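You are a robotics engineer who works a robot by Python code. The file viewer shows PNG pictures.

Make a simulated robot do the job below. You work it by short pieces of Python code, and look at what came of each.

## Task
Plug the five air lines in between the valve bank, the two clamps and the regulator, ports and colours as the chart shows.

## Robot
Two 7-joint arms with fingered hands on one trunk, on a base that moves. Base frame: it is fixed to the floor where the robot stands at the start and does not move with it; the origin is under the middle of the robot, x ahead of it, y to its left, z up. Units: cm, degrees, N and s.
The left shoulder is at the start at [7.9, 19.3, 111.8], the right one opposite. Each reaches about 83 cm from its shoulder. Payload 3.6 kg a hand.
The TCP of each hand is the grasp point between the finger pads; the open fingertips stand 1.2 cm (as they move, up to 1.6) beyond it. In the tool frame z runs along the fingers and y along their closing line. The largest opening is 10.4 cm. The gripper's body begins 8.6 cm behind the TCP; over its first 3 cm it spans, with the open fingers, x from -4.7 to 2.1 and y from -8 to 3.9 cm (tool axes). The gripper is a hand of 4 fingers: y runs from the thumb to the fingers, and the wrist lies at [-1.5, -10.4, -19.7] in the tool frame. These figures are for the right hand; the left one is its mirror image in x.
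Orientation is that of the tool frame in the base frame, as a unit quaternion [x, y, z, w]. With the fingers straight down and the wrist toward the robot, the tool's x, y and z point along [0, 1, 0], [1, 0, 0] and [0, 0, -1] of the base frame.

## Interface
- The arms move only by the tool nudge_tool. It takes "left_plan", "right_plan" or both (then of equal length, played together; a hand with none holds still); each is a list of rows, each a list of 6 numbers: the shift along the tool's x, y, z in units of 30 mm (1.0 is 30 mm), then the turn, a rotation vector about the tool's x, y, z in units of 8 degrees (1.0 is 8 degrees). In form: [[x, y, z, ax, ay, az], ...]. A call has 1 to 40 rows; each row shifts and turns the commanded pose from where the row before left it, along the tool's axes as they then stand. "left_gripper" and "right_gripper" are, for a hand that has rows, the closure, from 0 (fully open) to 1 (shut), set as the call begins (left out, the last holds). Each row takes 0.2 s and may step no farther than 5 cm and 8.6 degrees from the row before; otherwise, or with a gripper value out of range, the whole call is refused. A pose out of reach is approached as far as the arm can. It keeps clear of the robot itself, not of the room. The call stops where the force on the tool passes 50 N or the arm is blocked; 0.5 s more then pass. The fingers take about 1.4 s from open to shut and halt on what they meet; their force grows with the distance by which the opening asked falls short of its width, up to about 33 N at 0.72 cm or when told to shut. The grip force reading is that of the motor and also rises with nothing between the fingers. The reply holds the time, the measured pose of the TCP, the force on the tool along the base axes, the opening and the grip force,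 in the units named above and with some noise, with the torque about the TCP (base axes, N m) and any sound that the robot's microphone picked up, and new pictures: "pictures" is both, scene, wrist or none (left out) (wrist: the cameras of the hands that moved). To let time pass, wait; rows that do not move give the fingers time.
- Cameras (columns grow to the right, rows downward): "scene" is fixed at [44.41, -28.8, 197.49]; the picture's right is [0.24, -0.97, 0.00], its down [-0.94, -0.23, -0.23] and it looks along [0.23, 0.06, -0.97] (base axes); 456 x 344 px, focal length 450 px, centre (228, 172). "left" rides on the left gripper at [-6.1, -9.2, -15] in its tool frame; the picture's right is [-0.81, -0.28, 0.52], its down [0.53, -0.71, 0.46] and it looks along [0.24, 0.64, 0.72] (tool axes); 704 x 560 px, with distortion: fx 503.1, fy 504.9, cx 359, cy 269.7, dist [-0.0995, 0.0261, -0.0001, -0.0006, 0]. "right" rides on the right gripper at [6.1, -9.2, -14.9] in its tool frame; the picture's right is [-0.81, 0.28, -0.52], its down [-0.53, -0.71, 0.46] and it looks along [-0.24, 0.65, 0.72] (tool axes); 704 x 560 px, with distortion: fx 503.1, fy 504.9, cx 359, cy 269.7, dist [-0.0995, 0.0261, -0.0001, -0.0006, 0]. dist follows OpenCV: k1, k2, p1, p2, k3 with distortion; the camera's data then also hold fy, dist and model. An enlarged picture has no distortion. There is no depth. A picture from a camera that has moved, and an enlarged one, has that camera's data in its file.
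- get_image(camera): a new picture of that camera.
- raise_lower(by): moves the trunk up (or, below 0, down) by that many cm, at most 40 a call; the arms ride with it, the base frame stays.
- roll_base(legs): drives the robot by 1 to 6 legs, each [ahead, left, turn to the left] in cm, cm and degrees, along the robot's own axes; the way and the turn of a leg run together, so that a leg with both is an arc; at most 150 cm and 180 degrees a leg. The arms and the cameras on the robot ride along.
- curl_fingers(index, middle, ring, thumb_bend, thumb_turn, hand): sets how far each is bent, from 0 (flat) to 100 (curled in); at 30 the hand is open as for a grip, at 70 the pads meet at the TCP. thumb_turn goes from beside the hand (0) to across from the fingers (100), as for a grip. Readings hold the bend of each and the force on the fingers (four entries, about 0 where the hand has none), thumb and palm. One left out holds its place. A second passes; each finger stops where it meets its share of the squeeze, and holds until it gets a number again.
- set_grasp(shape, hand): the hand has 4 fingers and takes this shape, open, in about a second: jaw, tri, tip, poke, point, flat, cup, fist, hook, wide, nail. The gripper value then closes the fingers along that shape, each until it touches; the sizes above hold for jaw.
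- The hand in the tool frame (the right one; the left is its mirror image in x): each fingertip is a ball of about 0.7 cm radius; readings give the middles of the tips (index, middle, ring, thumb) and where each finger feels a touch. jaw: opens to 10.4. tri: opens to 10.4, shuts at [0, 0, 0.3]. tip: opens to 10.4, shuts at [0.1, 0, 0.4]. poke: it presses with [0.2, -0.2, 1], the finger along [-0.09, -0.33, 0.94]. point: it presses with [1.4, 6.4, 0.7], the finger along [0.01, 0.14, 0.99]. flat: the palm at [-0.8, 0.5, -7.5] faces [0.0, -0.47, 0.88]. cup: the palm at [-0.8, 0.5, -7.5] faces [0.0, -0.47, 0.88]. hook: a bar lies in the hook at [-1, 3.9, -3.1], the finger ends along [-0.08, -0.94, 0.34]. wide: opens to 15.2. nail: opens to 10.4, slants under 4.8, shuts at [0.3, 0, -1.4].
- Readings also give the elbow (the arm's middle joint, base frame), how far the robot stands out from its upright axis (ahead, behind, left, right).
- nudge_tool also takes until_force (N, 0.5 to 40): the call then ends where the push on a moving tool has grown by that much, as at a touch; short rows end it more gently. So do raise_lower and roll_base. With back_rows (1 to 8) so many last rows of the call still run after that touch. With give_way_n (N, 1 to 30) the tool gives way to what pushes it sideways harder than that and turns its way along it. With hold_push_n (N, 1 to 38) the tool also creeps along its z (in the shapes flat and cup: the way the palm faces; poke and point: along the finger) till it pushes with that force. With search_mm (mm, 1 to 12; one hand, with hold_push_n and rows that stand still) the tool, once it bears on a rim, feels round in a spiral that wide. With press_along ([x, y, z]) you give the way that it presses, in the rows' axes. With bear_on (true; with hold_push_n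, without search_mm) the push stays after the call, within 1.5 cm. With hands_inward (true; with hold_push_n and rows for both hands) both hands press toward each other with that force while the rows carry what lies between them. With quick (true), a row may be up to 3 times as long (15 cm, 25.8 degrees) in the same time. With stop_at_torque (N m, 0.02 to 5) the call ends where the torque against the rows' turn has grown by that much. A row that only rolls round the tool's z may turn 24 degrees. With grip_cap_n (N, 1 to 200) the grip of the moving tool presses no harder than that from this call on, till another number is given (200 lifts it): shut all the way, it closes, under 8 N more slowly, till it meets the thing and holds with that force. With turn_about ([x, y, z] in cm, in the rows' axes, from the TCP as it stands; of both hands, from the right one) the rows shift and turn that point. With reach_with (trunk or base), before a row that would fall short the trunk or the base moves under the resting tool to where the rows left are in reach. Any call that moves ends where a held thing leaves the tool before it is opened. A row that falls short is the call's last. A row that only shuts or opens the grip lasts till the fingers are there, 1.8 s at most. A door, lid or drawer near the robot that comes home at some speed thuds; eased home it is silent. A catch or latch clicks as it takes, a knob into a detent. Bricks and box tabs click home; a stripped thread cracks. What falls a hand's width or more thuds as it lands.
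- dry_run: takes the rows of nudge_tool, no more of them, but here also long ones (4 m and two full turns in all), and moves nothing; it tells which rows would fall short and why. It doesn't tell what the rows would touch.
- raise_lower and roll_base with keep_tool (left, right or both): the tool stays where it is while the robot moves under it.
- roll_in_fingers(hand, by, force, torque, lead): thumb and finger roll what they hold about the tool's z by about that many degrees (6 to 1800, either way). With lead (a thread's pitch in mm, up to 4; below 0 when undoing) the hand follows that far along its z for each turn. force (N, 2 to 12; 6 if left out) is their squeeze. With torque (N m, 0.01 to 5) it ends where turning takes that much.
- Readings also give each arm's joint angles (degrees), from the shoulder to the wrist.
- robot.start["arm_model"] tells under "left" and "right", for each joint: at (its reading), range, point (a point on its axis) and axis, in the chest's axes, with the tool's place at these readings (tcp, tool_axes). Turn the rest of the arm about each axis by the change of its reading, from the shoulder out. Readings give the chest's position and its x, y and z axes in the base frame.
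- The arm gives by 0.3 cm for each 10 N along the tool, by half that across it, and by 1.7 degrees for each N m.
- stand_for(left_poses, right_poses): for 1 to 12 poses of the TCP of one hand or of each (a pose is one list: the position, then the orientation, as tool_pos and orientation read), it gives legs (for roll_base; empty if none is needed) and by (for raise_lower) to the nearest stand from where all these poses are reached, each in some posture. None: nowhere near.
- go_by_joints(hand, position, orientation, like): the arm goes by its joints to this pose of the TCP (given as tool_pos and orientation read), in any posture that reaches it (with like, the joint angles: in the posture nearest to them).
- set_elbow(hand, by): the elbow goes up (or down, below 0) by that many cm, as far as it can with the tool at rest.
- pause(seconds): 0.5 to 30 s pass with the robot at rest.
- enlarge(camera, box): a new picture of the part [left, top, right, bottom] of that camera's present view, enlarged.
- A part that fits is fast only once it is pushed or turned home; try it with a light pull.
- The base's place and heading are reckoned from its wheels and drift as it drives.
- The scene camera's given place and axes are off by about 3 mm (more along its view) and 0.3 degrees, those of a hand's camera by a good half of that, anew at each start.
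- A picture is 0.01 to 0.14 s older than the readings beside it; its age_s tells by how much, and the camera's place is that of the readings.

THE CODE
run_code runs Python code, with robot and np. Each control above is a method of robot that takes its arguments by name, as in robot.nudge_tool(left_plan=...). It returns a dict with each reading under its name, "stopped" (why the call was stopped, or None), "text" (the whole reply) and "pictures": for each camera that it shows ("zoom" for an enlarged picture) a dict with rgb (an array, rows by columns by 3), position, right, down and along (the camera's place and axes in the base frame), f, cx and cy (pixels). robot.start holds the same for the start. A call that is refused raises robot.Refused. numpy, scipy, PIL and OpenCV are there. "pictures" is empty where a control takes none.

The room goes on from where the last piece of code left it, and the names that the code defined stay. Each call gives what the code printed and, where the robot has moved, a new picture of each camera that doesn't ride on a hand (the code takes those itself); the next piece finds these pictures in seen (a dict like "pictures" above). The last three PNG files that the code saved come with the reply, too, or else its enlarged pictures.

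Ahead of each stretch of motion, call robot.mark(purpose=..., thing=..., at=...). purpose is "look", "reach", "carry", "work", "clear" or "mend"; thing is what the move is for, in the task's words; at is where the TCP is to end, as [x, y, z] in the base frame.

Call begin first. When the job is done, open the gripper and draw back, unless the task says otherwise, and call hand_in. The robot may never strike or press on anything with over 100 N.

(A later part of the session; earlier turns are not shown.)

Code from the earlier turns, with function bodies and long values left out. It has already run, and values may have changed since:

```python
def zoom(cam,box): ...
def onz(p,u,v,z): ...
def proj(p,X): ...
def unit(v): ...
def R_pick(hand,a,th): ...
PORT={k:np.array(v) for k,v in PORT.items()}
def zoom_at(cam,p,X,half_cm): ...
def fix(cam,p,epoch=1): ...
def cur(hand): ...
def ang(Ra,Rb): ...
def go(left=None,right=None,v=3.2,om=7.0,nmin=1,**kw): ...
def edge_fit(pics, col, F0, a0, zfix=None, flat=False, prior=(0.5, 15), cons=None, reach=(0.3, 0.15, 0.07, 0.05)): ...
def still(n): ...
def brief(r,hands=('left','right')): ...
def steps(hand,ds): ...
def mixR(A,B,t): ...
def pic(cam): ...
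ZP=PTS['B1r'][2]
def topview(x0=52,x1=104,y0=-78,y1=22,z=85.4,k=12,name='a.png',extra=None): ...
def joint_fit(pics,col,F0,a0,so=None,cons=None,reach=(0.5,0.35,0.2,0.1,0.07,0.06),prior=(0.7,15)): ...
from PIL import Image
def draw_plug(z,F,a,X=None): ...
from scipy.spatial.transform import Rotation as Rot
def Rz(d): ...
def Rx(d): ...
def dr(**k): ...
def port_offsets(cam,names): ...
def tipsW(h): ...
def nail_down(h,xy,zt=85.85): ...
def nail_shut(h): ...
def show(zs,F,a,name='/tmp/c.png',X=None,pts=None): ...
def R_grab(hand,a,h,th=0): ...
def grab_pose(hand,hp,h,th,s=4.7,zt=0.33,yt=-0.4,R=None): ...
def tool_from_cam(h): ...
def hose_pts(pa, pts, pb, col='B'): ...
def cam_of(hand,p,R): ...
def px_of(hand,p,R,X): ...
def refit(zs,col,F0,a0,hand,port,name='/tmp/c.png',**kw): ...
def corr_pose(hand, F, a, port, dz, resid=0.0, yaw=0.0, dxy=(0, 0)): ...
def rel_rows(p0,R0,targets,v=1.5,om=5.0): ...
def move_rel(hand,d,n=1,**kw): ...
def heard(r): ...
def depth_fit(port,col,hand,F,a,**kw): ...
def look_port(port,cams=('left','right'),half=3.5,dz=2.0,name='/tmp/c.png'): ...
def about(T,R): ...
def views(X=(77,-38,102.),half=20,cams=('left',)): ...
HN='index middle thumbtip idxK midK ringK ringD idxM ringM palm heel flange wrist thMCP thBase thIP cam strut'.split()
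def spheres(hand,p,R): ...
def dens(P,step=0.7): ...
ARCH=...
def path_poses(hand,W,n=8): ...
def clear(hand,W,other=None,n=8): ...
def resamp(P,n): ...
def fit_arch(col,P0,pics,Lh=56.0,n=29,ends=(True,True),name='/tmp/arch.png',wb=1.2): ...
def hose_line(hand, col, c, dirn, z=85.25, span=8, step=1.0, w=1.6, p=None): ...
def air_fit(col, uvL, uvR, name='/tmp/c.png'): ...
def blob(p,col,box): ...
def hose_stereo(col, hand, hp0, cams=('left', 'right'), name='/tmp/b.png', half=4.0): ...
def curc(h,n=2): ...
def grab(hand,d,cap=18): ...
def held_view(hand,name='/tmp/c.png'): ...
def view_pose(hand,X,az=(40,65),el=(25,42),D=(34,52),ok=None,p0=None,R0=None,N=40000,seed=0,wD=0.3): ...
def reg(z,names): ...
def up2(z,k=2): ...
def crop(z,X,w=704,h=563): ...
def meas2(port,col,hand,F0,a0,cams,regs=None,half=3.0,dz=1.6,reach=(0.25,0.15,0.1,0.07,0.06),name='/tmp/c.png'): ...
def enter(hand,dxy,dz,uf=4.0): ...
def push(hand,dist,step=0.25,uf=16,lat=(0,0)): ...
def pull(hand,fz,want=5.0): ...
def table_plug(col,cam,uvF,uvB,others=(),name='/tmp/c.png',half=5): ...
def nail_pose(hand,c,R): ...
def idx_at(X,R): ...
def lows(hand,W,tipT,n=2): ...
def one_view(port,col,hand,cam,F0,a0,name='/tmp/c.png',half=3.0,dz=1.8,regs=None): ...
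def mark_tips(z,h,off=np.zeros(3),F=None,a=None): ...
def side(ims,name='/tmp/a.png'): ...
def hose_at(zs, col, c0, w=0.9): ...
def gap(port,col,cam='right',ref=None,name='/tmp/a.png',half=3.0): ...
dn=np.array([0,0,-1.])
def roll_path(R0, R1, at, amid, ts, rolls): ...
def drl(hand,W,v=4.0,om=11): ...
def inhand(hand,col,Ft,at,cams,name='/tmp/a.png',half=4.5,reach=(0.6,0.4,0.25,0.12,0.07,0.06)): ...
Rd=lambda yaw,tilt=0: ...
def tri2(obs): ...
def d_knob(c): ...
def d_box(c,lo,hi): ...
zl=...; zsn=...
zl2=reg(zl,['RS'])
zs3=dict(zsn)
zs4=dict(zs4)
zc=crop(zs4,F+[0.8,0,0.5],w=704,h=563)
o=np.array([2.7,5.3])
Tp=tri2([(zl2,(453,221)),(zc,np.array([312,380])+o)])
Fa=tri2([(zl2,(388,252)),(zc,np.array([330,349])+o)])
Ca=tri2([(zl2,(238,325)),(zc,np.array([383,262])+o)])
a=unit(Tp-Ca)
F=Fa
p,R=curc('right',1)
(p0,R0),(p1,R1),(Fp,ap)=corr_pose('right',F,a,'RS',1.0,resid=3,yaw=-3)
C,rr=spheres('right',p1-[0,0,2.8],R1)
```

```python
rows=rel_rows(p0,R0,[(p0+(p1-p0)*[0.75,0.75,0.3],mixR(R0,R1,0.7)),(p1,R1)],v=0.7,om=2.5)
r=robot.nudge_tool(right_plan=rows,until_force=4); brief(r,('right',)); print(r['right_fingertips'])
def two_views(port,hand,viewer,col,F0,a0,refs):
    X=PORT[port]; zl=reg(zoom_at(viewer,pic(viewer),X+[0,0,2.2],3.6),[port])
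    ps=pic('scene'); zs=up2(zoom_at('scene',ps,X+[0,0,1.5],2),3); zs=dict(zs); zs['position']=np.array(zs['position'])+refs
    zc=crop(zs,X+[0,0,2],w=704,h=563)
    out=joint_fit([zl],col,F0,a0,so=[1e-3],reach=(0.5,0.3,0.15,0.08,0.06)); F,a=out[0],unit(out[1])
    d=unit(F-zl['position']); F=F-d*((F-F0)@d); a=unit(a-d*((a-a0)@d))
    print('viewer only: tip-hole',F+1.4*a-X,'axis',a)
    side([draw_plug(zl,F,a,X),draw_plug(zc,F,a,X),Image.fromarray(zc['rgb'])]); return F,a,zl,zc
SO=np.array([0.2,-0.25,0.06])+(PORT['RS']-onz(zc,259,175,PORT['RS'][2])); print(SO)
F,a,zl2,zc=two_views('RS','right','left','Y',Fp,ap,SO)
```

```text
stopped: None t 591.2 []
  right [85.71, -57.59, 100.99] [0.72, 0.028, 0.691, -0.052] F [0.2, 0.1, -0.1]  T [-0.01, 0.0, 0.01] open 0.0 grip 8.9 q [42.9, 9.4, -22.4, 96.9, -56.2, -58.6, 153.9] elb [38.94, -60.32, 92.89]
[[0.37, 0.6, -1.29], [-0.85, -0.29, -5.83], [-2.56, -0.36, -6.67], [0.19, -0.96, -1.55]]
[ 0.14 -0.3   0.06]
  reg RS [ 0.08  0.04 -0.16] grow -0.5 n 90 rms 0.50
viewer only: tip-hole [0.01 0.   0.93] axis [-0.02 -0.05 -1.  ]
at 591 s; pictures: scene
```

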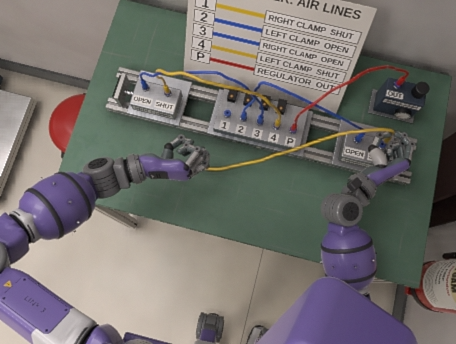

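View /tmp/a.png

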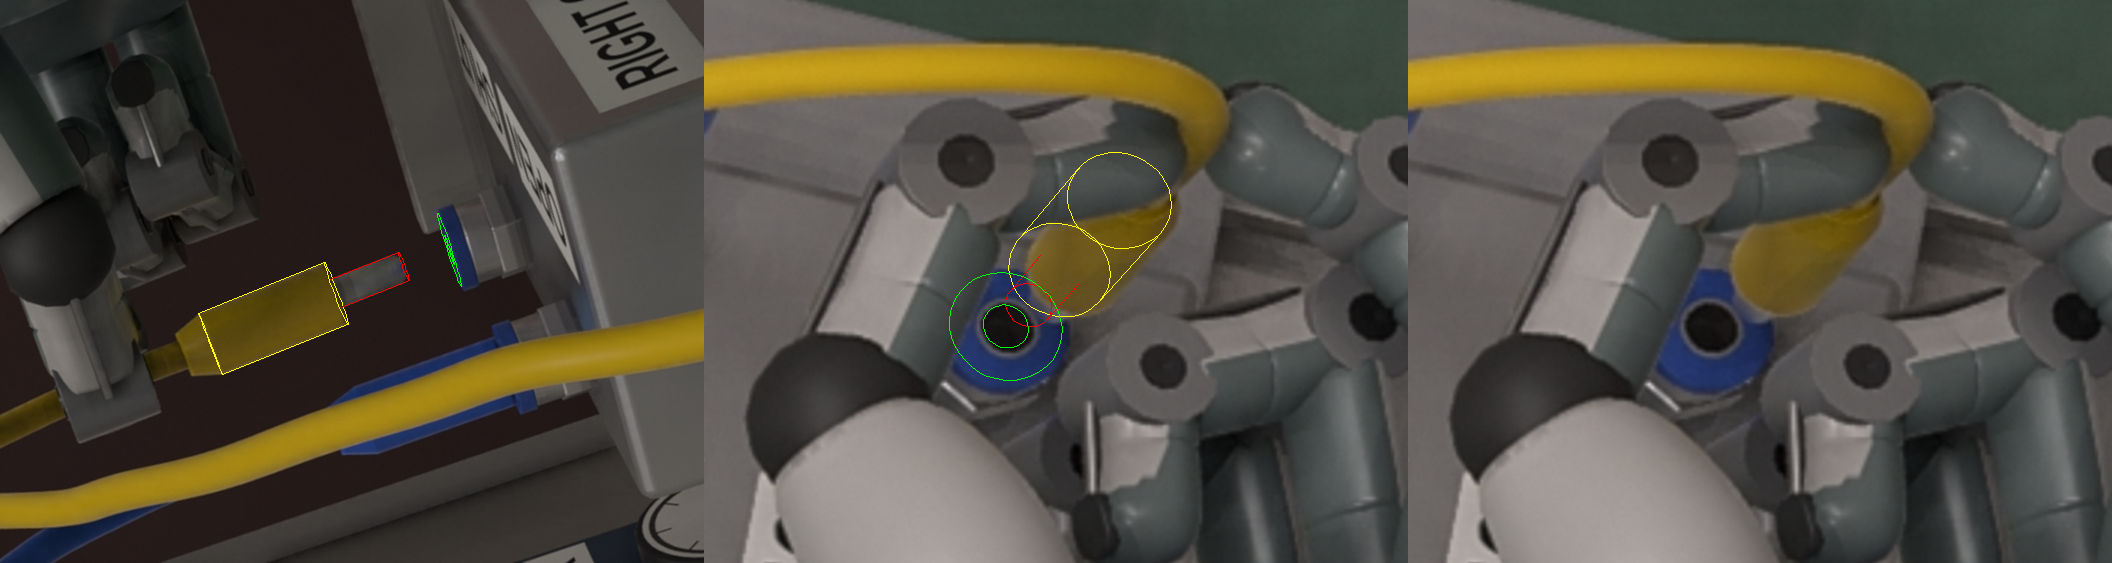

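```python
robot.mark(purpose='work',thing='last yellow air line, plug into RIGHT CLAMP SHUT',at=[85.6,-57.5,98.3])
dv=np.array([-0.1,0.25,-0.55]); r=move_rel('right',dv,2,until_force=3); brief(r,('right',)); print(r['right_fingertips'])
F,a,zl2,zc=two_views('RS','right','left','Y',F+[0.1,-0.25,0]+dv,a,SO)
Image.open('/tmp/a.png').resize((1690,450)).save('/tmp/b.png'); side([up2(crop(zc,PORT['RS']+[0,0,1],w=300,h=260),3)['rgb'] and None] if False else [Image.fromarray(up2(crop(zc,PORT['RS']+[0,0,1],w=300,h=260),2)['rgb']),draw_plug(up2(crop(zc,PORT['RS']+[0,0,1],w=300,h=260),2),F,a,PORT['RS'])],'/tmp/c.png')
```

```text
stopped: None t 592.1 []
  right [85.52, -57.31, 100.37] [0.721, 0.029, 0.69, -0.054] F [-0.8, -0.1, -0.2]  T [0.0, -0.03, 0.0] open 0.0 grip 9.4 q [42.3, 9.1, -22.7, 96.6, -57.0, -58.5, 154.7] elb [38.42, -60.14, 93.29]
[[0.37, 0.6, -1.29], [-0.85, -0.29, -5.83], [-2.56, -0.36, -6.67], [0.19, -0.96, -1.55]]
  reg RS [ 0.08  0.04 -0.15] grow -0.6 n 85 rms 0.46
viewer only: tip-hole [-0.07 -0.03  0.38] axis [-0.03 -0.05 -1.  ]
at 592 s; pictures: scene, b.png, c.png
```

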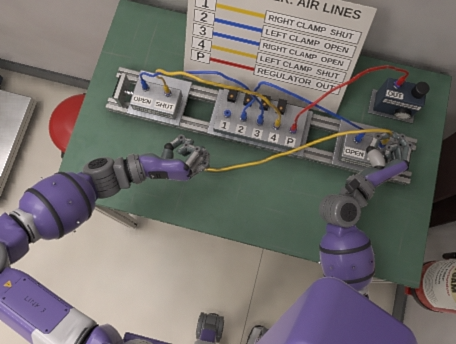

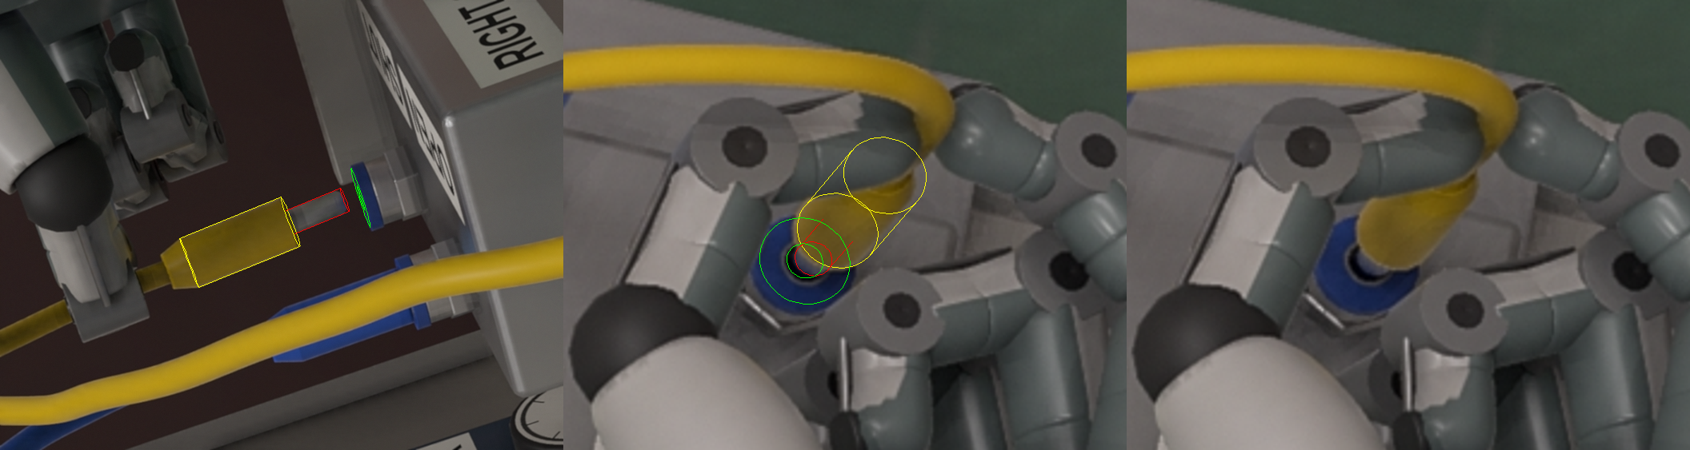

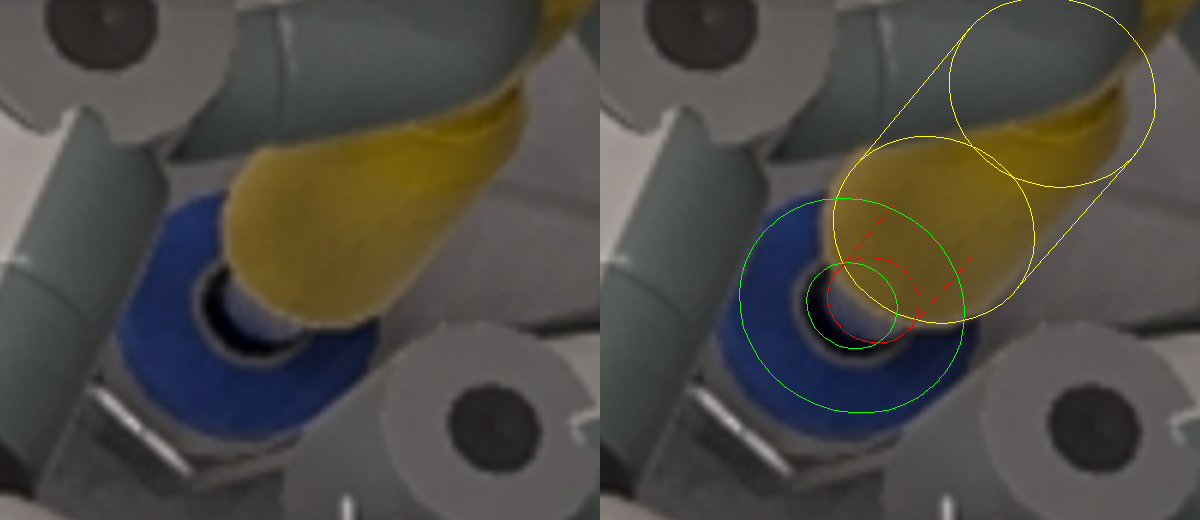

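```python
r,mv=enter('right',(0.07,-0.01),0.38)
F,a,zl2,zc=two_views('RS','right','left','Y',PORT['RS']+[0.03,0.06,0.95],a,SO)
Image.open('/tmp/a.png').resize((1690,450)).save('/tmp/b.png')
```

```text
stopped: stopped in row 6 (right hand): the force on the tool changed by as much as was asked; the commanded pose now lies on the row's line, as far along as the tool got t 594.2 []
  right [85.49, -57.27, 99.34] [0.721, 0.029, 0.69, -0.054] F [0.3, -0.5, 1.0]  T [-0.02, 0.01, 0.01] open 0.0 grip 15.2 q [42.2, 9.4, -23.4, 94.8, -58.1, -58.1, 157.1] elb [38.59, -59.95, 93.04]
[[0.37, 0.6, -1.29], [-0.85, -0.29, -5.83], [-2.56, -0.36, -6.67], [0.19, -0.96, -1.55]] [0.0, 0.1, 0.0, 0.0, 0.0, 0.0]
moved [-0.06  0.07 -0.97]
  reg RS [ 0.08  0.04 -0.17] grow -0.4 n 70 rms 0.34
viewer only: tip-hole [ 0.01 -0.   -0.57] axis [-0.03 -0.06 -1.  ]
at 595 s; pictures: scene, b.png
```

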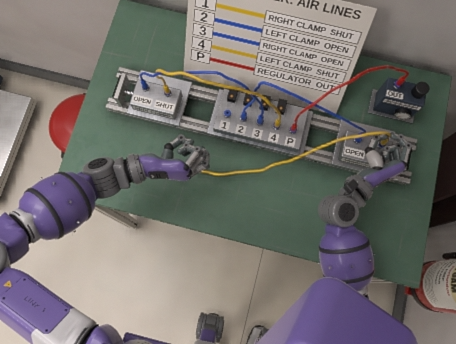

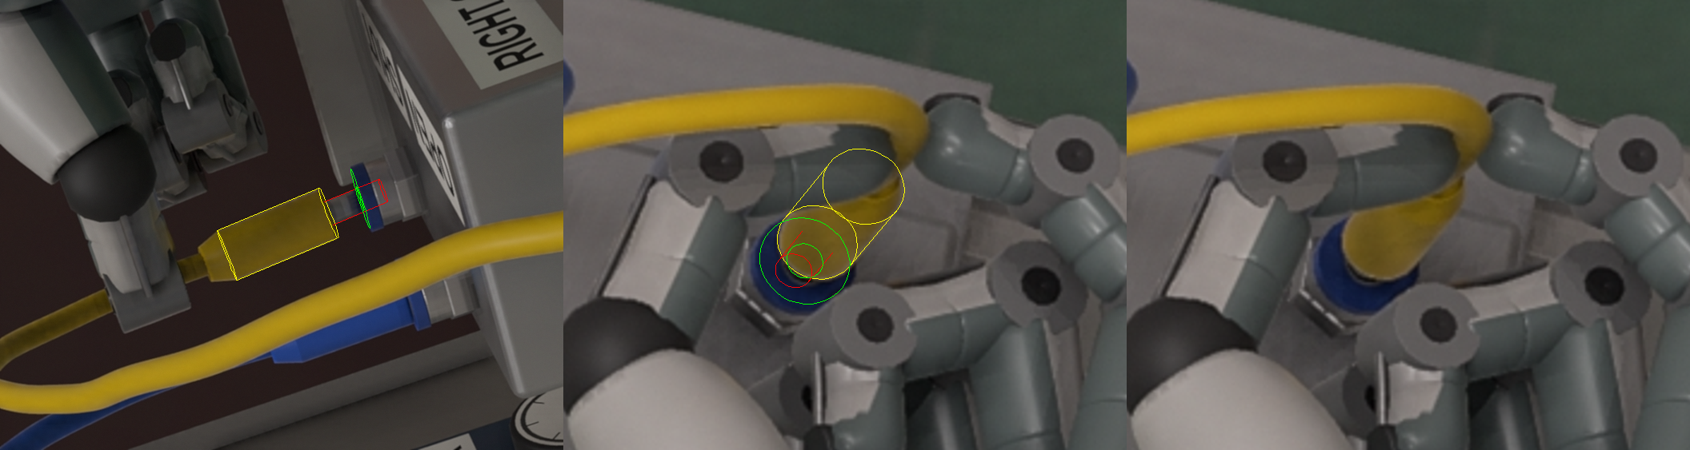

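```python
p,R=curc('right',1)
ds=[[-0.08,-0.15,-0.1],[-0.07,-0.15,-0.2]]+[[0,0,-0.25]]*7
r=robot.nudge_tool(right_plan=[list(R.T@np.array(d)/3)+[0,0,0] for d in ds]+still(2),until_force=17); brief(r,('right',)); print(heard(r),r['right_finger forces'],r['right_fingertips'])
F,a,zl2,zc=two_views('RS','right','left','Y',PORT['RS']+[0,0,0.15],dn,SO)
Image.open('/tmp/a.png').resize((1690,450)).save('/tmp/b.png')
```

```text
stopped: stopped in row 11 (right hand): the force on the tool changed by as much as was asked; the commanded pose now lies on the row's line, as far along as the tool got t 598.8 []
  right [85.42, -57.68, 98.53] [0.717, 0.03, 0.694, -0.053] F [0.1, -0.1, 8.2] [0.35, -1.27, 18.02] T [-0.06, 0.14, 0.02] open 0.04 grip 20.0 q [41.5, 9.6, -22.9, 93.5, -59.7, -56.4, 159.3] elb [38.23, -60.68, 92.73]
[] [0.0, 0.0, 0.1, 0.0, 0.0, 0.0] [[0.37, 0.6, -1.29], [-0.85, -0.29, -5.83], [-2.56, -0.36, -6.67], [0.25, -1.0, -1.49]]
  reg RS [ 0.23  0.1  -0.11] grow -0.7 n 60 rms 0.55
viewer only: tip-hole [ 0.15  0.05 -0.98] axis [ 0.  0. -1.]
at 599 s; pictures: scene, b.png
```

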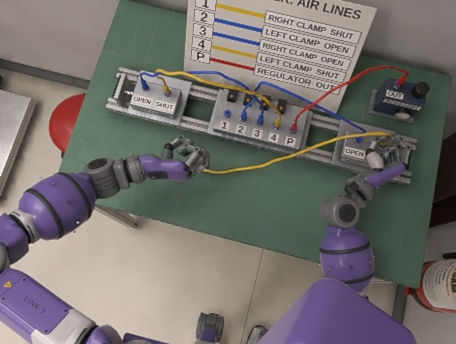

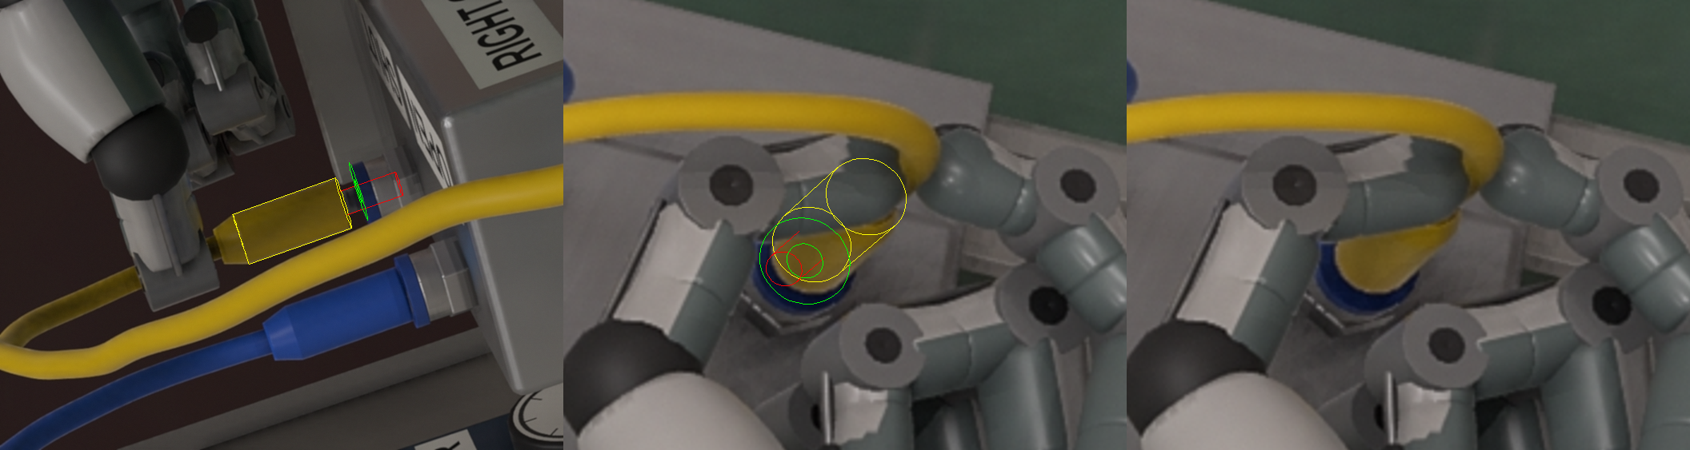

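```python
r=push('right',1.15,step=0.2,uf=16,lat=(0.0,-0.12)); print(heard(r))
zl=zoom_at('left',pic('left'),PORT['RS']+[0,0,2.2],3.6); side([Image.fromarray(zl['rgb']),Image.fromarray(zoom('right',[200,260,440,451])['rgb'])],'/tmp/b.png')
```

```text
stopped: None t 600.7 ['heard: snap']
  right [85.53, -57.8, 97.87] [0.716, 0.031, 0.695, -0.053] F [1.1, -1.2, 19.2] [0.53, -1.23, 18.64] T [0.0, 0.27, 0.0] open 0.03 grip 20.0 q [41.2, 9.5, -22.9, 92.2, -61.2, -55.6, 161.2] elb [38.06, -60.48, 92.83]
[[0.37, 0.6, -1.29], [-0.85, -0.29, -5.83], [-2.56, -0.36, -6.67], [0.25, -1.0, -1.49]] [0.0, 0.1, 0.0, 0.1, 0.0, 0.0]
['heard: snap']
at 601 s; pictures: scene, b.png
```

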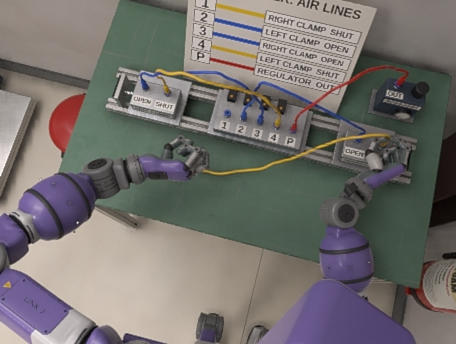

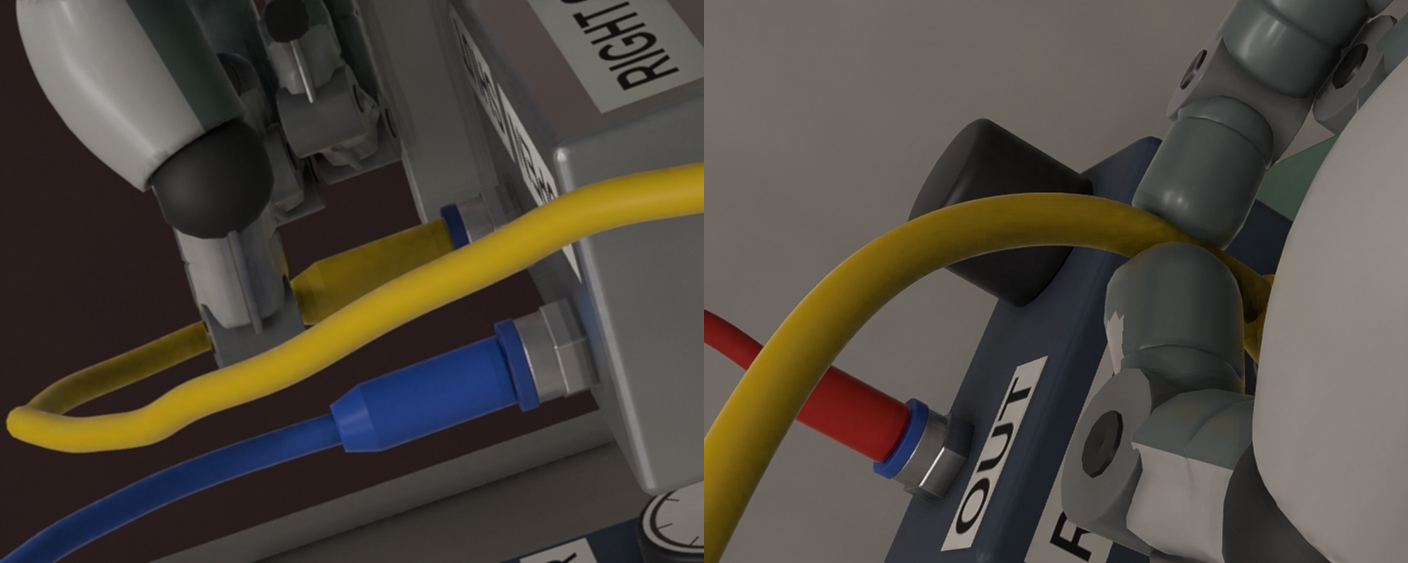

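```python
r=pull('right',18.6,want=4.0); print(heard(r))
zl=zoom_at('left',pic('left'),PORT['RS']+[0,0,2.2],3.6); side([Image.fromarray(up2(zl,2)['rgb'])],'/tmp/b.png')
```

```text
stopped: None t 602.0 []
  right [85.5, -57.91, 98.66] [0.719, 0.03, 0.692, -0.054] F [0.9, 0.3, -3.7] [-0.07, -0.33, -3.95] T [0.0, -0.05, 0.0] open 0.03 grip 20.4 q [41.2, 9.3, -22.4, 94.0, -59.6, -56.3, 158.7] elb [38.06, -60.48, 92.83]
[]
at 602 s; pictures: scene, b.png
```

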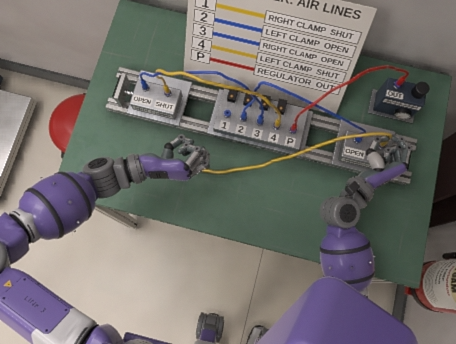

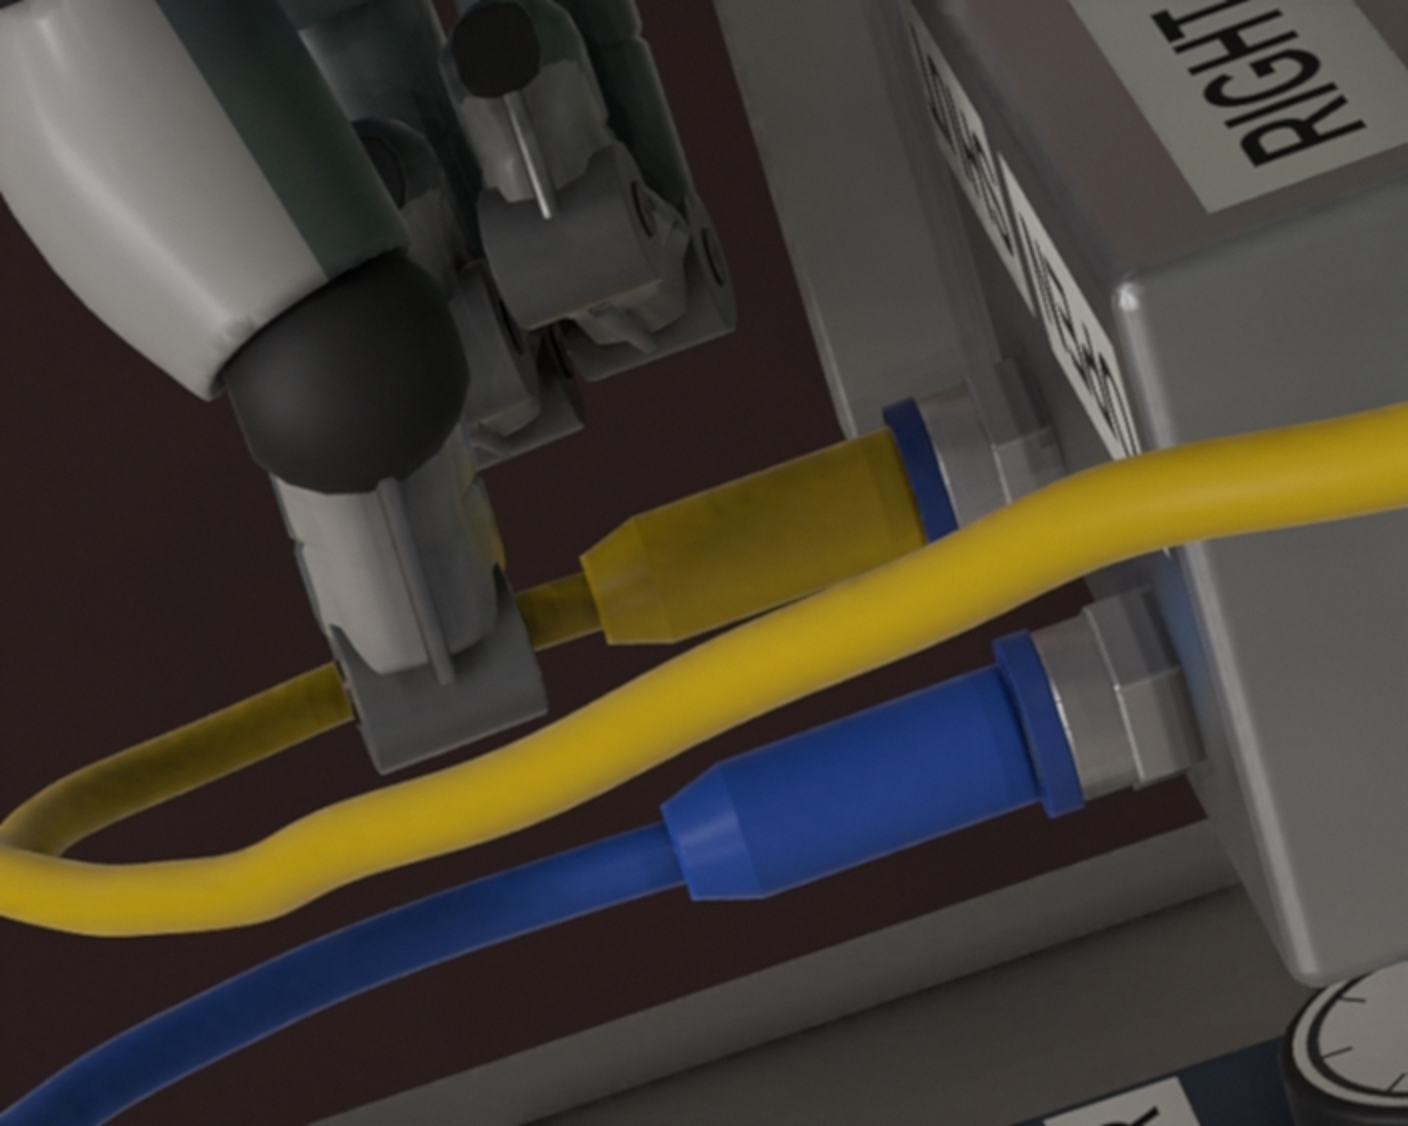

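```python
p0,R0=cur('right')
robot.mark(purpose='clear',thing='last yellow air line at RIGHT CLAMP SHUT',at=[float(x) for x in p0-7*R0[:,2]+[0,0,0.5]])
r=robot.nudge_tool(right_plan=steps('right',[[0,0.15,-0.15],[0,0,0]]),right_gripper=0.84); brief(r,('right',)); print(r['right_fingertips'])
r=robot.nudge_tool(right_plan=[[0,0,-0.3,0,0,0]]+[[0.03,0,-0.5,0,0,0]]*4,until_force=3); brief(r,('right',))
pl=pic('left'); pr=pic('right'); side([Image.fromarray(pl['rgb']),Image.fromarray(pr['rgb'])])
raw=topview(name='b.png',x1=110)
```

```text
stopped: None t 603.6 []
  right [85.38, -57.77, 98.44] [0.718, 0.029, 0.693, -0.054] F [0.0, -0.5, -0.3]  T [0.01, -0.01, 0.02] open 1.75 grip 0.1 q [41.2, 9.2, -22.5, 93.8, -59.7, -56.3, 158.7] elb [38.28, -60.5, 92.86]
[[0.27, 1.68, -1.35], [-0.84, -0.47, -4.68], [-2.55, -0.73, -5.45], [0.18, -1.58, -1.41]]
stopped: None t 607.0 []
  right [78.68, -58.64, 99.35] [0.718, 0.029, 0.693, -0.054] F [-0.4, -0.5, -0.2]  T [-0.02, 0.01, -0.03] open 1.75 grip 0.1 q [30.1, 13.4, -22.5, 110.4, -58.5, -60.6, 155.0] elb [32.53, -62.15, 91.52]
at 607 s; pictures: scene, a.png, b.png
```

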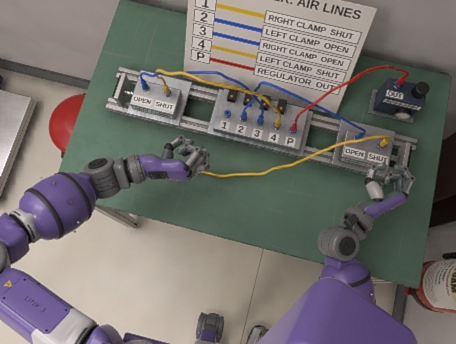

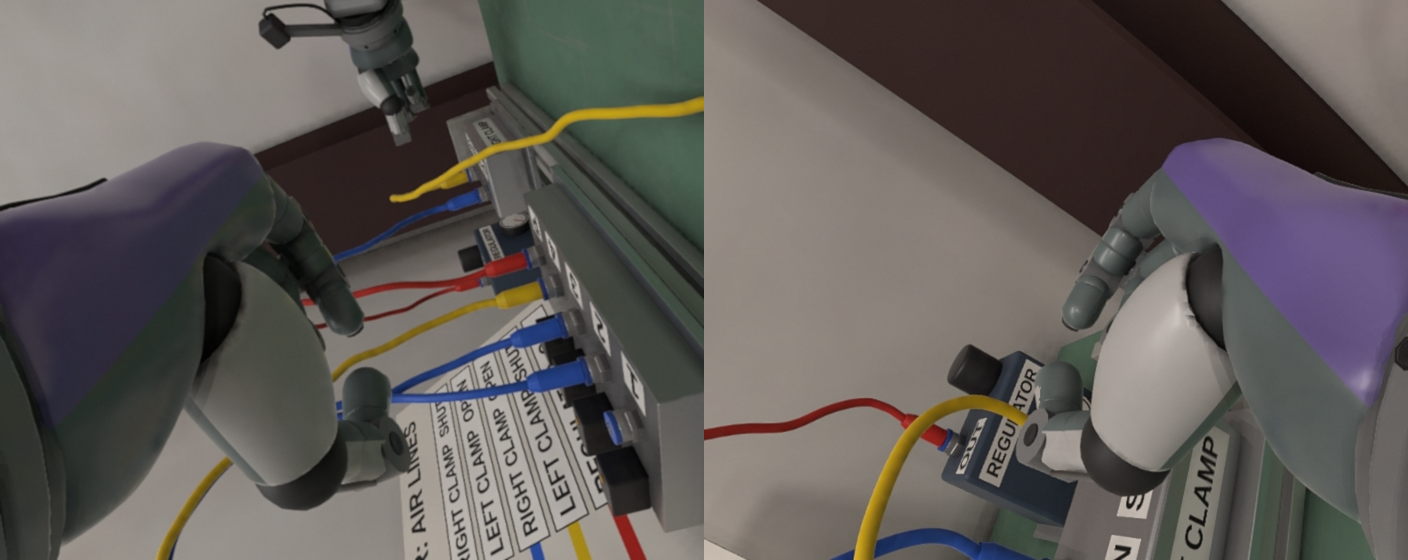

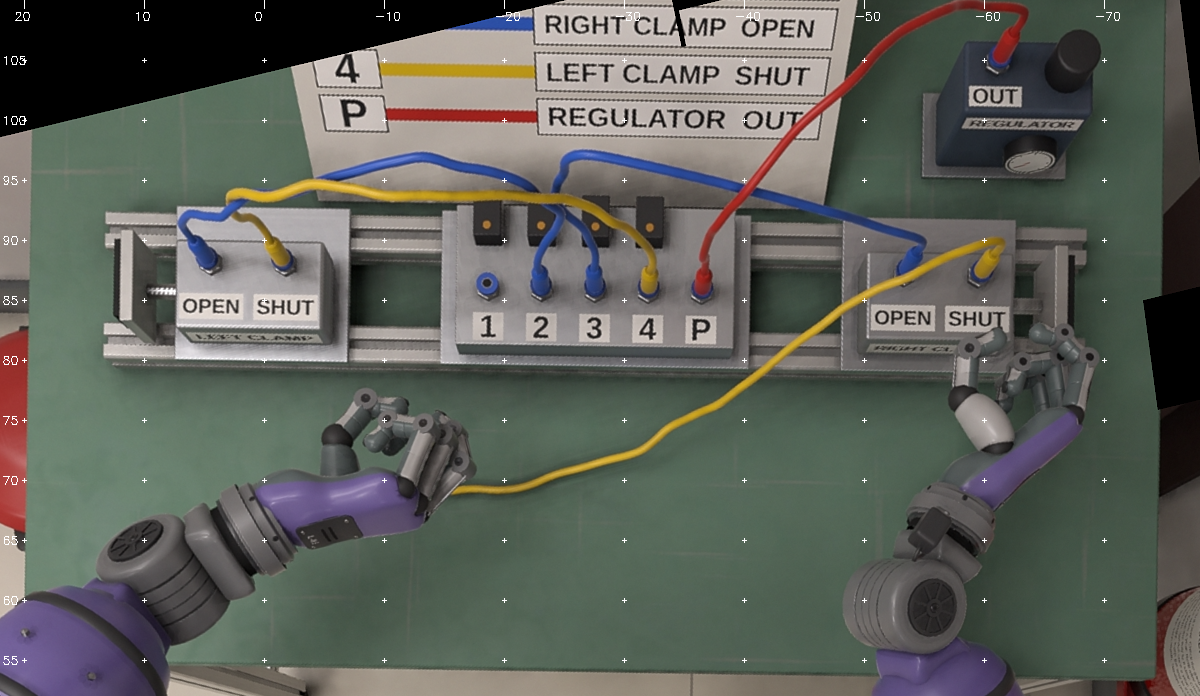

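```python
ps=pic('scene'); zs1=fix('scene',zoom('scene',[190,70,418,242]))
g=np.array([PORT['RS'],PORT['RS']+[0,0,4.5],[84,-55.5,101],[82,-51,100.5],[79.5,-44,96],[76,-37,90.5],[72.5,-30,86.5],[70,-22,85.3],[69,-14,85.3],[68,-7,85.5]])
ARCH['Y1']=fit_arch('Y',g,[pr,ps,zs1,pl],Lh=60,ends=(True,False),name='/tmp/b.png'); print(np.round(ARCH['Y1'][::2],1).tolist())
cands=view_pose('right',PORT['1']+[0,0,1.5],az=(52,62),el=(14,28),D=(48,66),ok=lambda P:(P[:,1]<-57)&(P[:,0]>66)&(P[:,0]<72)&(P[:,2]>97),wD=0.1)
p0,R0=cur('right')
for p_,R_ in cands[:5]:
    print(p_,Rot.from_matrix(R_).as_quat(),'wrist',p_+R_@[-1.5,-10.4,-19.7],[ (n,np.round(np.r_[px_of('right',p_,R_,PORT[n])[0],px_of('right',p_,R_,PORT[n])[1:]])) for n in('1','LO','P','RO')])
    Wr=[((p0+p_)/2+[0,-2,0],mixR(R0,R_,0.5)),(p_,R_)]
    clear('right',Wr); dr(right=Wr)
```

```text
[[84.3, -57.6, 93.9], [84.0, -57.5, 98.1], [83.0, -55.7, 101.7], [81.5, -51.9, 102.5], [80.0, -48.0, 101.7], [78.4, -44.5, 99.9], [76.7, -41.4, 97.5], [75.0, -38.4, 94.9], [73.6, -35.3, 92.3], [72.3, -32.0, 89.9], [71.3, -28.6, 87.6], [70.8, -25.1, 85.2], [70.4, -21.7, 82.6], [70.5, -18.4, 79.8], [71.1, -15.2, 77.0]]
38.1 [ 66.28 -57.97  97.45] [ 0.11  0.92 -0.38] [ 60.  15.  58.  92. 323.]
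38.7 [ 66.17 -57.56 101.71] [ 0.08  0.89 -0.45] [ 61.  21.  58.  93. 324.]
38.7 [ 66.23 -58.55 100.58] [ 0.06  0.91 -0.4 ] [ 62.  18.  59. 106. 324.]
39.1 [ 67.19 -57.26 104.65] [ 0.05  0.87 -0.48] [ 62.  24.  59. 102. 330.]
39.2 [ 66.3  -57.46 100.42] [ 0.03  0.94 -0.33] [ 62.  17.  59. 160. 324.]
[ 66.28 -57.97  97.45] [ 0.63  0.55  0.41 -0.37] wrist [ 53.69 -75.29 103.75] [('1', array([104., 332.,  60.,  16.,  59.])), ('LO', array([  5., 358.,  67.,  11.,  78.])), ('P', array([213., 288.,  49.,  21.,  45.])), ('RO', array([355., 204.,  30.,  25.,  36.]))]
CLEAR right {'B1': (7.6, 'thumbtip', 0.12, [84.0, -51.0, 99.0]), 'Y2': (23.7, 'thIP', 0.12, [83.0, -32.0, 99.0]), 'B2': (30.0, 'thMCP', 0.12, [82.0, -25.0, 105.0]), 'R': (19.6, 'index', 0.12, [99.0, -57.0, 104.0]), 'Y1': (4.9, 'thumbtip', 0.12, [83.0, -56.0, 102.0]), 'left': (29.7, 'wrist', 0.12, [67.0, -19.0, 102.0])}
DRY: every row is in reach
[ 66.17 -57.56 101.71] [ 0.66  0.54  0.37 -0.37] wrist [ 54.06 -74.26 110.25] [('1', array([105., 332.,  61.,  22.,  59.])), ('LO', array([ -6., 355.,  68.,  16.,  78.])), ('P', array([222., 293.,  49.,  28.,  46.])), ('RO', array([369., 220.,  29.,  34.,  38.]))]
CLEAR right {'B1': (7.7, 'thumbtip', 0.12, [84.0, -51.0, 99.0]), 'Y2': (23.6, 'thIP', 0.12, [83.0, -32.0, 99.0]), 'B2': (29.9, 'thMCP', 0.12, [82.0, -25.0, 105.0]), 'R': (19.6, 'index', 0.12, [99.0, -57.0, 104.0]), 'Y1': (4.8, 'thumbtip', 0.12, [83.0, -56.0, 102.0]), 'left': (29.6, 'wrist', 0.12, [67.0, -19.0, 102.0])}
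DRY: right hand would fall short: row 13 (row 13: the arm can't take that pose from this posture; short by 0.7 cm and 4.0 degrees; another posture of the arm reaches the last pose; with reach_with the robot looks for a place from which the rows are in reach)
[ 66.23 -58.55 100.58] [ 0.64  0.54  0.38 -0.39] wrist [ 54.48 -75.99 108.08] [('1', array([117., 331.,  62.,  20.,  60.])), ('LO', array([ 18., 354.,  68.,  14.,  79.])), ('P', array([225., 291.,  51.,  26.,  47.])), ('RO', array([363., 215.,  32.,  31.,  38.]))]
CLEAR right {'B1': (7.7, 'thumbtip', 0.12, [84.0, -51.0, 99.0]), 'Y2': (23.7, 'thIP', 0.12, [83.0, -32.0, 99.0]), 'B2': (30.0, 'thMCP', 0.12, [82.0, -25.0, 105.0]), 'R': (19.6, 'index', 0.12, [99.0, -57.0, 104.0]), 'Y1': (4.9, 'thumbtip', 0.12, [83.0, -56.0, 102.0]), 'left': (29.7, 'wrist', 0.12, [67.0, -19.0, 102.0])}
DRY: every row is in reach
[ 67.19 -57.26 104.65] [ 0.67  0.54  0.34 -0.37] wrist [ 55.66 -73.82 114.22] [('1', array([114., 337.,  62.,  26.,  59.])), ('LO', array([ -3., 353.,  69.,  18.,  78.])), ('P', array([235., 305.,  50.,  33.,  47.])), ('RO', array([384., 243.,  29.,  39.,  38.]))]
CLEAR right {'B1': (7.6, 'thumbtip', 0.12, [84.0, -51.0, 99.0]), 'Y2': (23.6, 'thIP', 0.12, [83.0, -32.0, 99.0]), 'B2': (29.9, 'thMCP', 0.12, [81.0, -25.0, 107.0]), 'R': (19.5, 'index', 0.12, [98.0, -56.0, 106.0]), 'Y1': (4.7, 'thumbtip', 0.12, [83.0, -56.0, 102.0]), 'left': (29.6, 'wrist', 0.12, [67.0, -19.0, 102.0])}
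DRY: every row is in reach
[ 66.3  -57.46 100.42] [ 0.59  0.56  0.41 -0.4 ] wrist [ 55.24 -76.15 105.64] [('1', array([171., 332.,  62.,  18.,  60.])), ('LO', array([ 82., 351.,  68.,  13.,  79.])), ('P', array([271., 296.,  51.,  24.,  46.])), ('RO', array([408., 222.,  32.,  28.,  37.]))]
CLEAR right {'B1': (7.6, 'thumbtip', 0.12, [84.0, -51.0, 99.0]), 'Y2': (23.7, 'thIP', 0.12, [83.0, -32.0, 99.0]), 'B2': (30.0, 'thMCP', 0.12, [82.0, -25.0, 105.0]), 'R': (19.6, 'index', 0.12, [99.0, -57.0, 104.0]), 'Y1': (4.8, 'thumbtip', 0.12, [83.0, -56.0, 102.0]), 'left': (29.8, 'wrist', 0.12, [67.0, -19.0, 102.0])}
DRY: every row is in reach
at 607 s; pictures: scene
```

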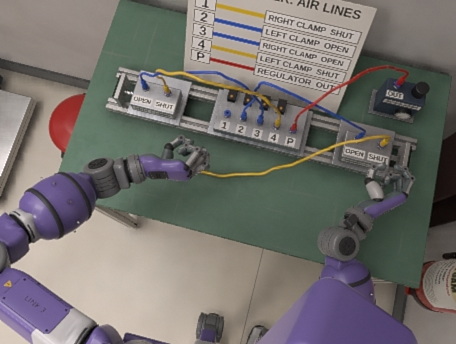

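```python
ARCH['Y1']=np.array([q for q in ARCH['Y1'] if q[2]>85.5])
p_,R_=cands[4]; p0,R0=cur('right'); Wr=[((p0+p_)/2+[0,-2,0],mixR(R0,R_,0.5)),(p_,R_)]
aH=unit([-0.15,0.99,0]); RT=R_pick('left',aH,6); hov=nail_pose('left',[68.7,-12,85.7+5.5],RT)
pl0,Rl0=cur('left'); print(ang(Rl0,RT))
Wl=[(np.array([72,-13.5,98.]),mixR(Rl0,RT,0.45)),(np.array([69.7,-12.3,92.5]),mixR(Rl0,RT,0.88)),(hov,RT)]
clear('left',Wl)
if dr(right=Wr,left=Wl):
    robot.mark(purpose='reach',thing='last yellow air line, loose end',at=[float(x) for x in hov-[0,0,5.5]])
    r=go(right=Wr,left=Wl,left_gripper=0.82); print(r['left_fingertips'],tipsW('left'))
    pl=pic('left'); pr=pic('right'); side([Image.fromarray(pl['rgb']),Image.fromarray(pr['rgb'])])
    Image.fromarray(zoom('scene',[130,120,246,207])['rgb']).resize((912,688),Image.BICUBIC).save('/tmp/b.png')
```

```text
127.49594813745435
CLEAR left {'B1': (13.7, 'middle', 0.12, [84.0, -26.0, 105.0]), 'Y2': (9.6, 'ringK', 1.0, [79.0, -14.0, 112.0]), 'B2': (11.7, 'ringK', 1.0, [80.0, -13.0, 114.0]), 'R': (19.3, 'idxK', 1.0, [81.0, -35.0, 105.0]), 'Y1': (13.7, 'index', 2.5, [71.0, -27.0, 86.0]), 'right': (23.0, 'cam', 2.62, [58.0, -51.0, 99.0])}
DRY: every row is in reach
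stopped: None t 611.6 []
  left [68.61, -11.55, 89.89] [0.651, 0.758, 0.033, -0.038] F [0.3, -0.1, -0.1]  T [0.0, 0.0, 0.02] open 1.83 grip 0.0 q [108.3, 63.6, -108.2, 122.3, 35.5, -68.7, 82.3] elb [43.19, 9.19, 119.29]
  right [66.36, -57.3, 100.19] [0.591, 0.562, 0.412, -0.406] F [0.3, -0.1, -0.1]  T [-0.01, -0.03, -0.02] open 1.75 grip 0.0 q [37.8, 80.1, -38.3, 111.7, -15.2, 19.8, 159.5] elb [30.14, -86.51, 115.24]
   left err [-0.03  0.04  0.  ] 0.24 rows 22
   right err [ 0.06  0.16 -0.23] 0.28 rows 22
[[-0.27, 1.69, -1.34], [0.89, -0.42, -4.77], [2.54, -0.67, -5.46], [-0.25, -1.75, -1.53]] [array([ 70.34, -11.69,  91.2 ]), array([ 68.13, -11.21,  94.73]), array([67.65, -9.7 , 95.58]), array([ 66.94, -12.21,  91.39])]
at 612 s; pictures: scene, a.png, b.png
```

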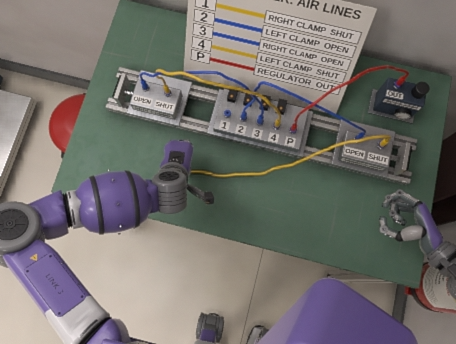

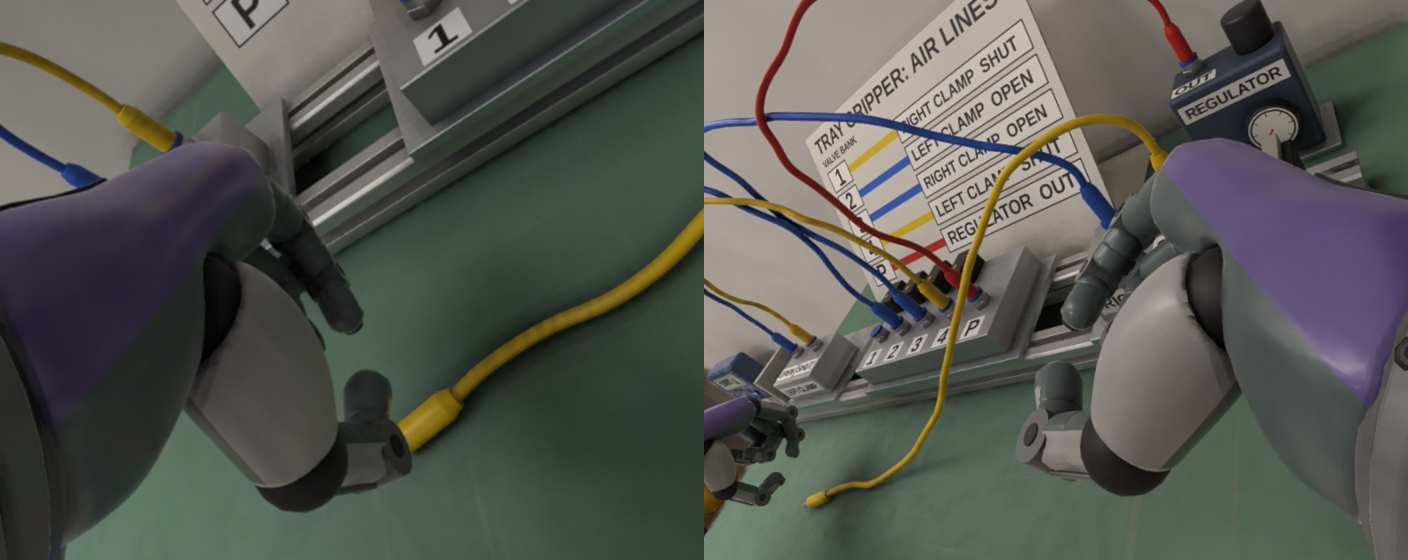

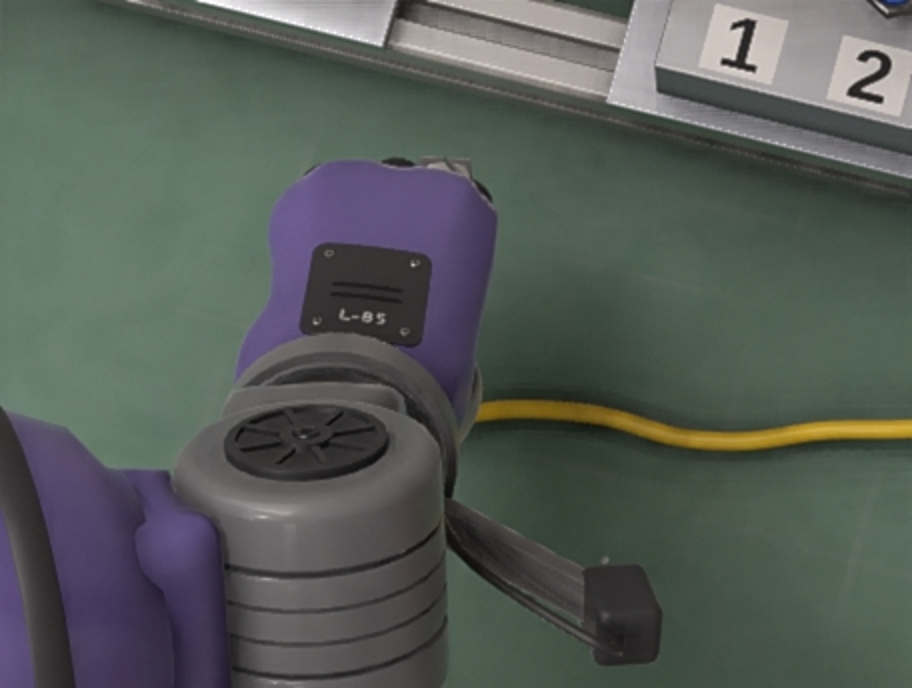

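```python
Cn=onz(pl,456,398,85.5); Bk=onz(pl,407,436,85.53); a0=unit(Bk-Cn); F0=Cn+3.9*a0; F0[2]=ZP; print(Cn,a0,F0)
zl=zoom_at('left',pl,Cn,4); zr=zoom_at('right',pr,Cn+1.5*a0,4.5)
out=edge_fit([zr],'Y',F0,a0,zfix=ZP,flat=True,reach=(0.6,0.3,0.15,0.07,0.05)); print('right',out[0],out[1],out[3]); FY,aY=np.array(out[0]),unit(np.array(out[1]))
print(hose_line('left','Y',Cn-0.85*a0,a0,span=3,step=0.5,p=zl,z=85.42))
show([zl,zr],F0,a0,'/tmp/a.png',pts=[Cn-0.85*a0])
```

```text
[ 68.12 -12.86  85.5 ] [-0.27  0.96  0.01] [67.06 -9.11 85.53]
right [67.32 -9.68 85.53] [-0.28  0.96  0.  ] 10.3
[[ -3.    69.15 -16.57   0.68]
 [ -2.5   69.09 -16.07   0.68]
 [ -2.    69.01 -15.57   0.68]
 [ -1.5   68.91 -15.08   0.68]
 [ -1.    68.81 -14.59   0.66]
 [ -0.5   68.67 -14.11   0.66]
 [  0.    68.51 -13.64   0.68]
 [  0.5   68.32 -13.17   0.68]
 [  1.    68.06 -12.73   1.1 ]
 [  1.5   67.94 -12.24   1.42]
 [  2.    67.8  -11.76   1.44]
 [  2.5   67.66 -11.28   1.44]
 [  3.    67.52 -10.8    1.46]]
at 612 s; pictures: a.png
```

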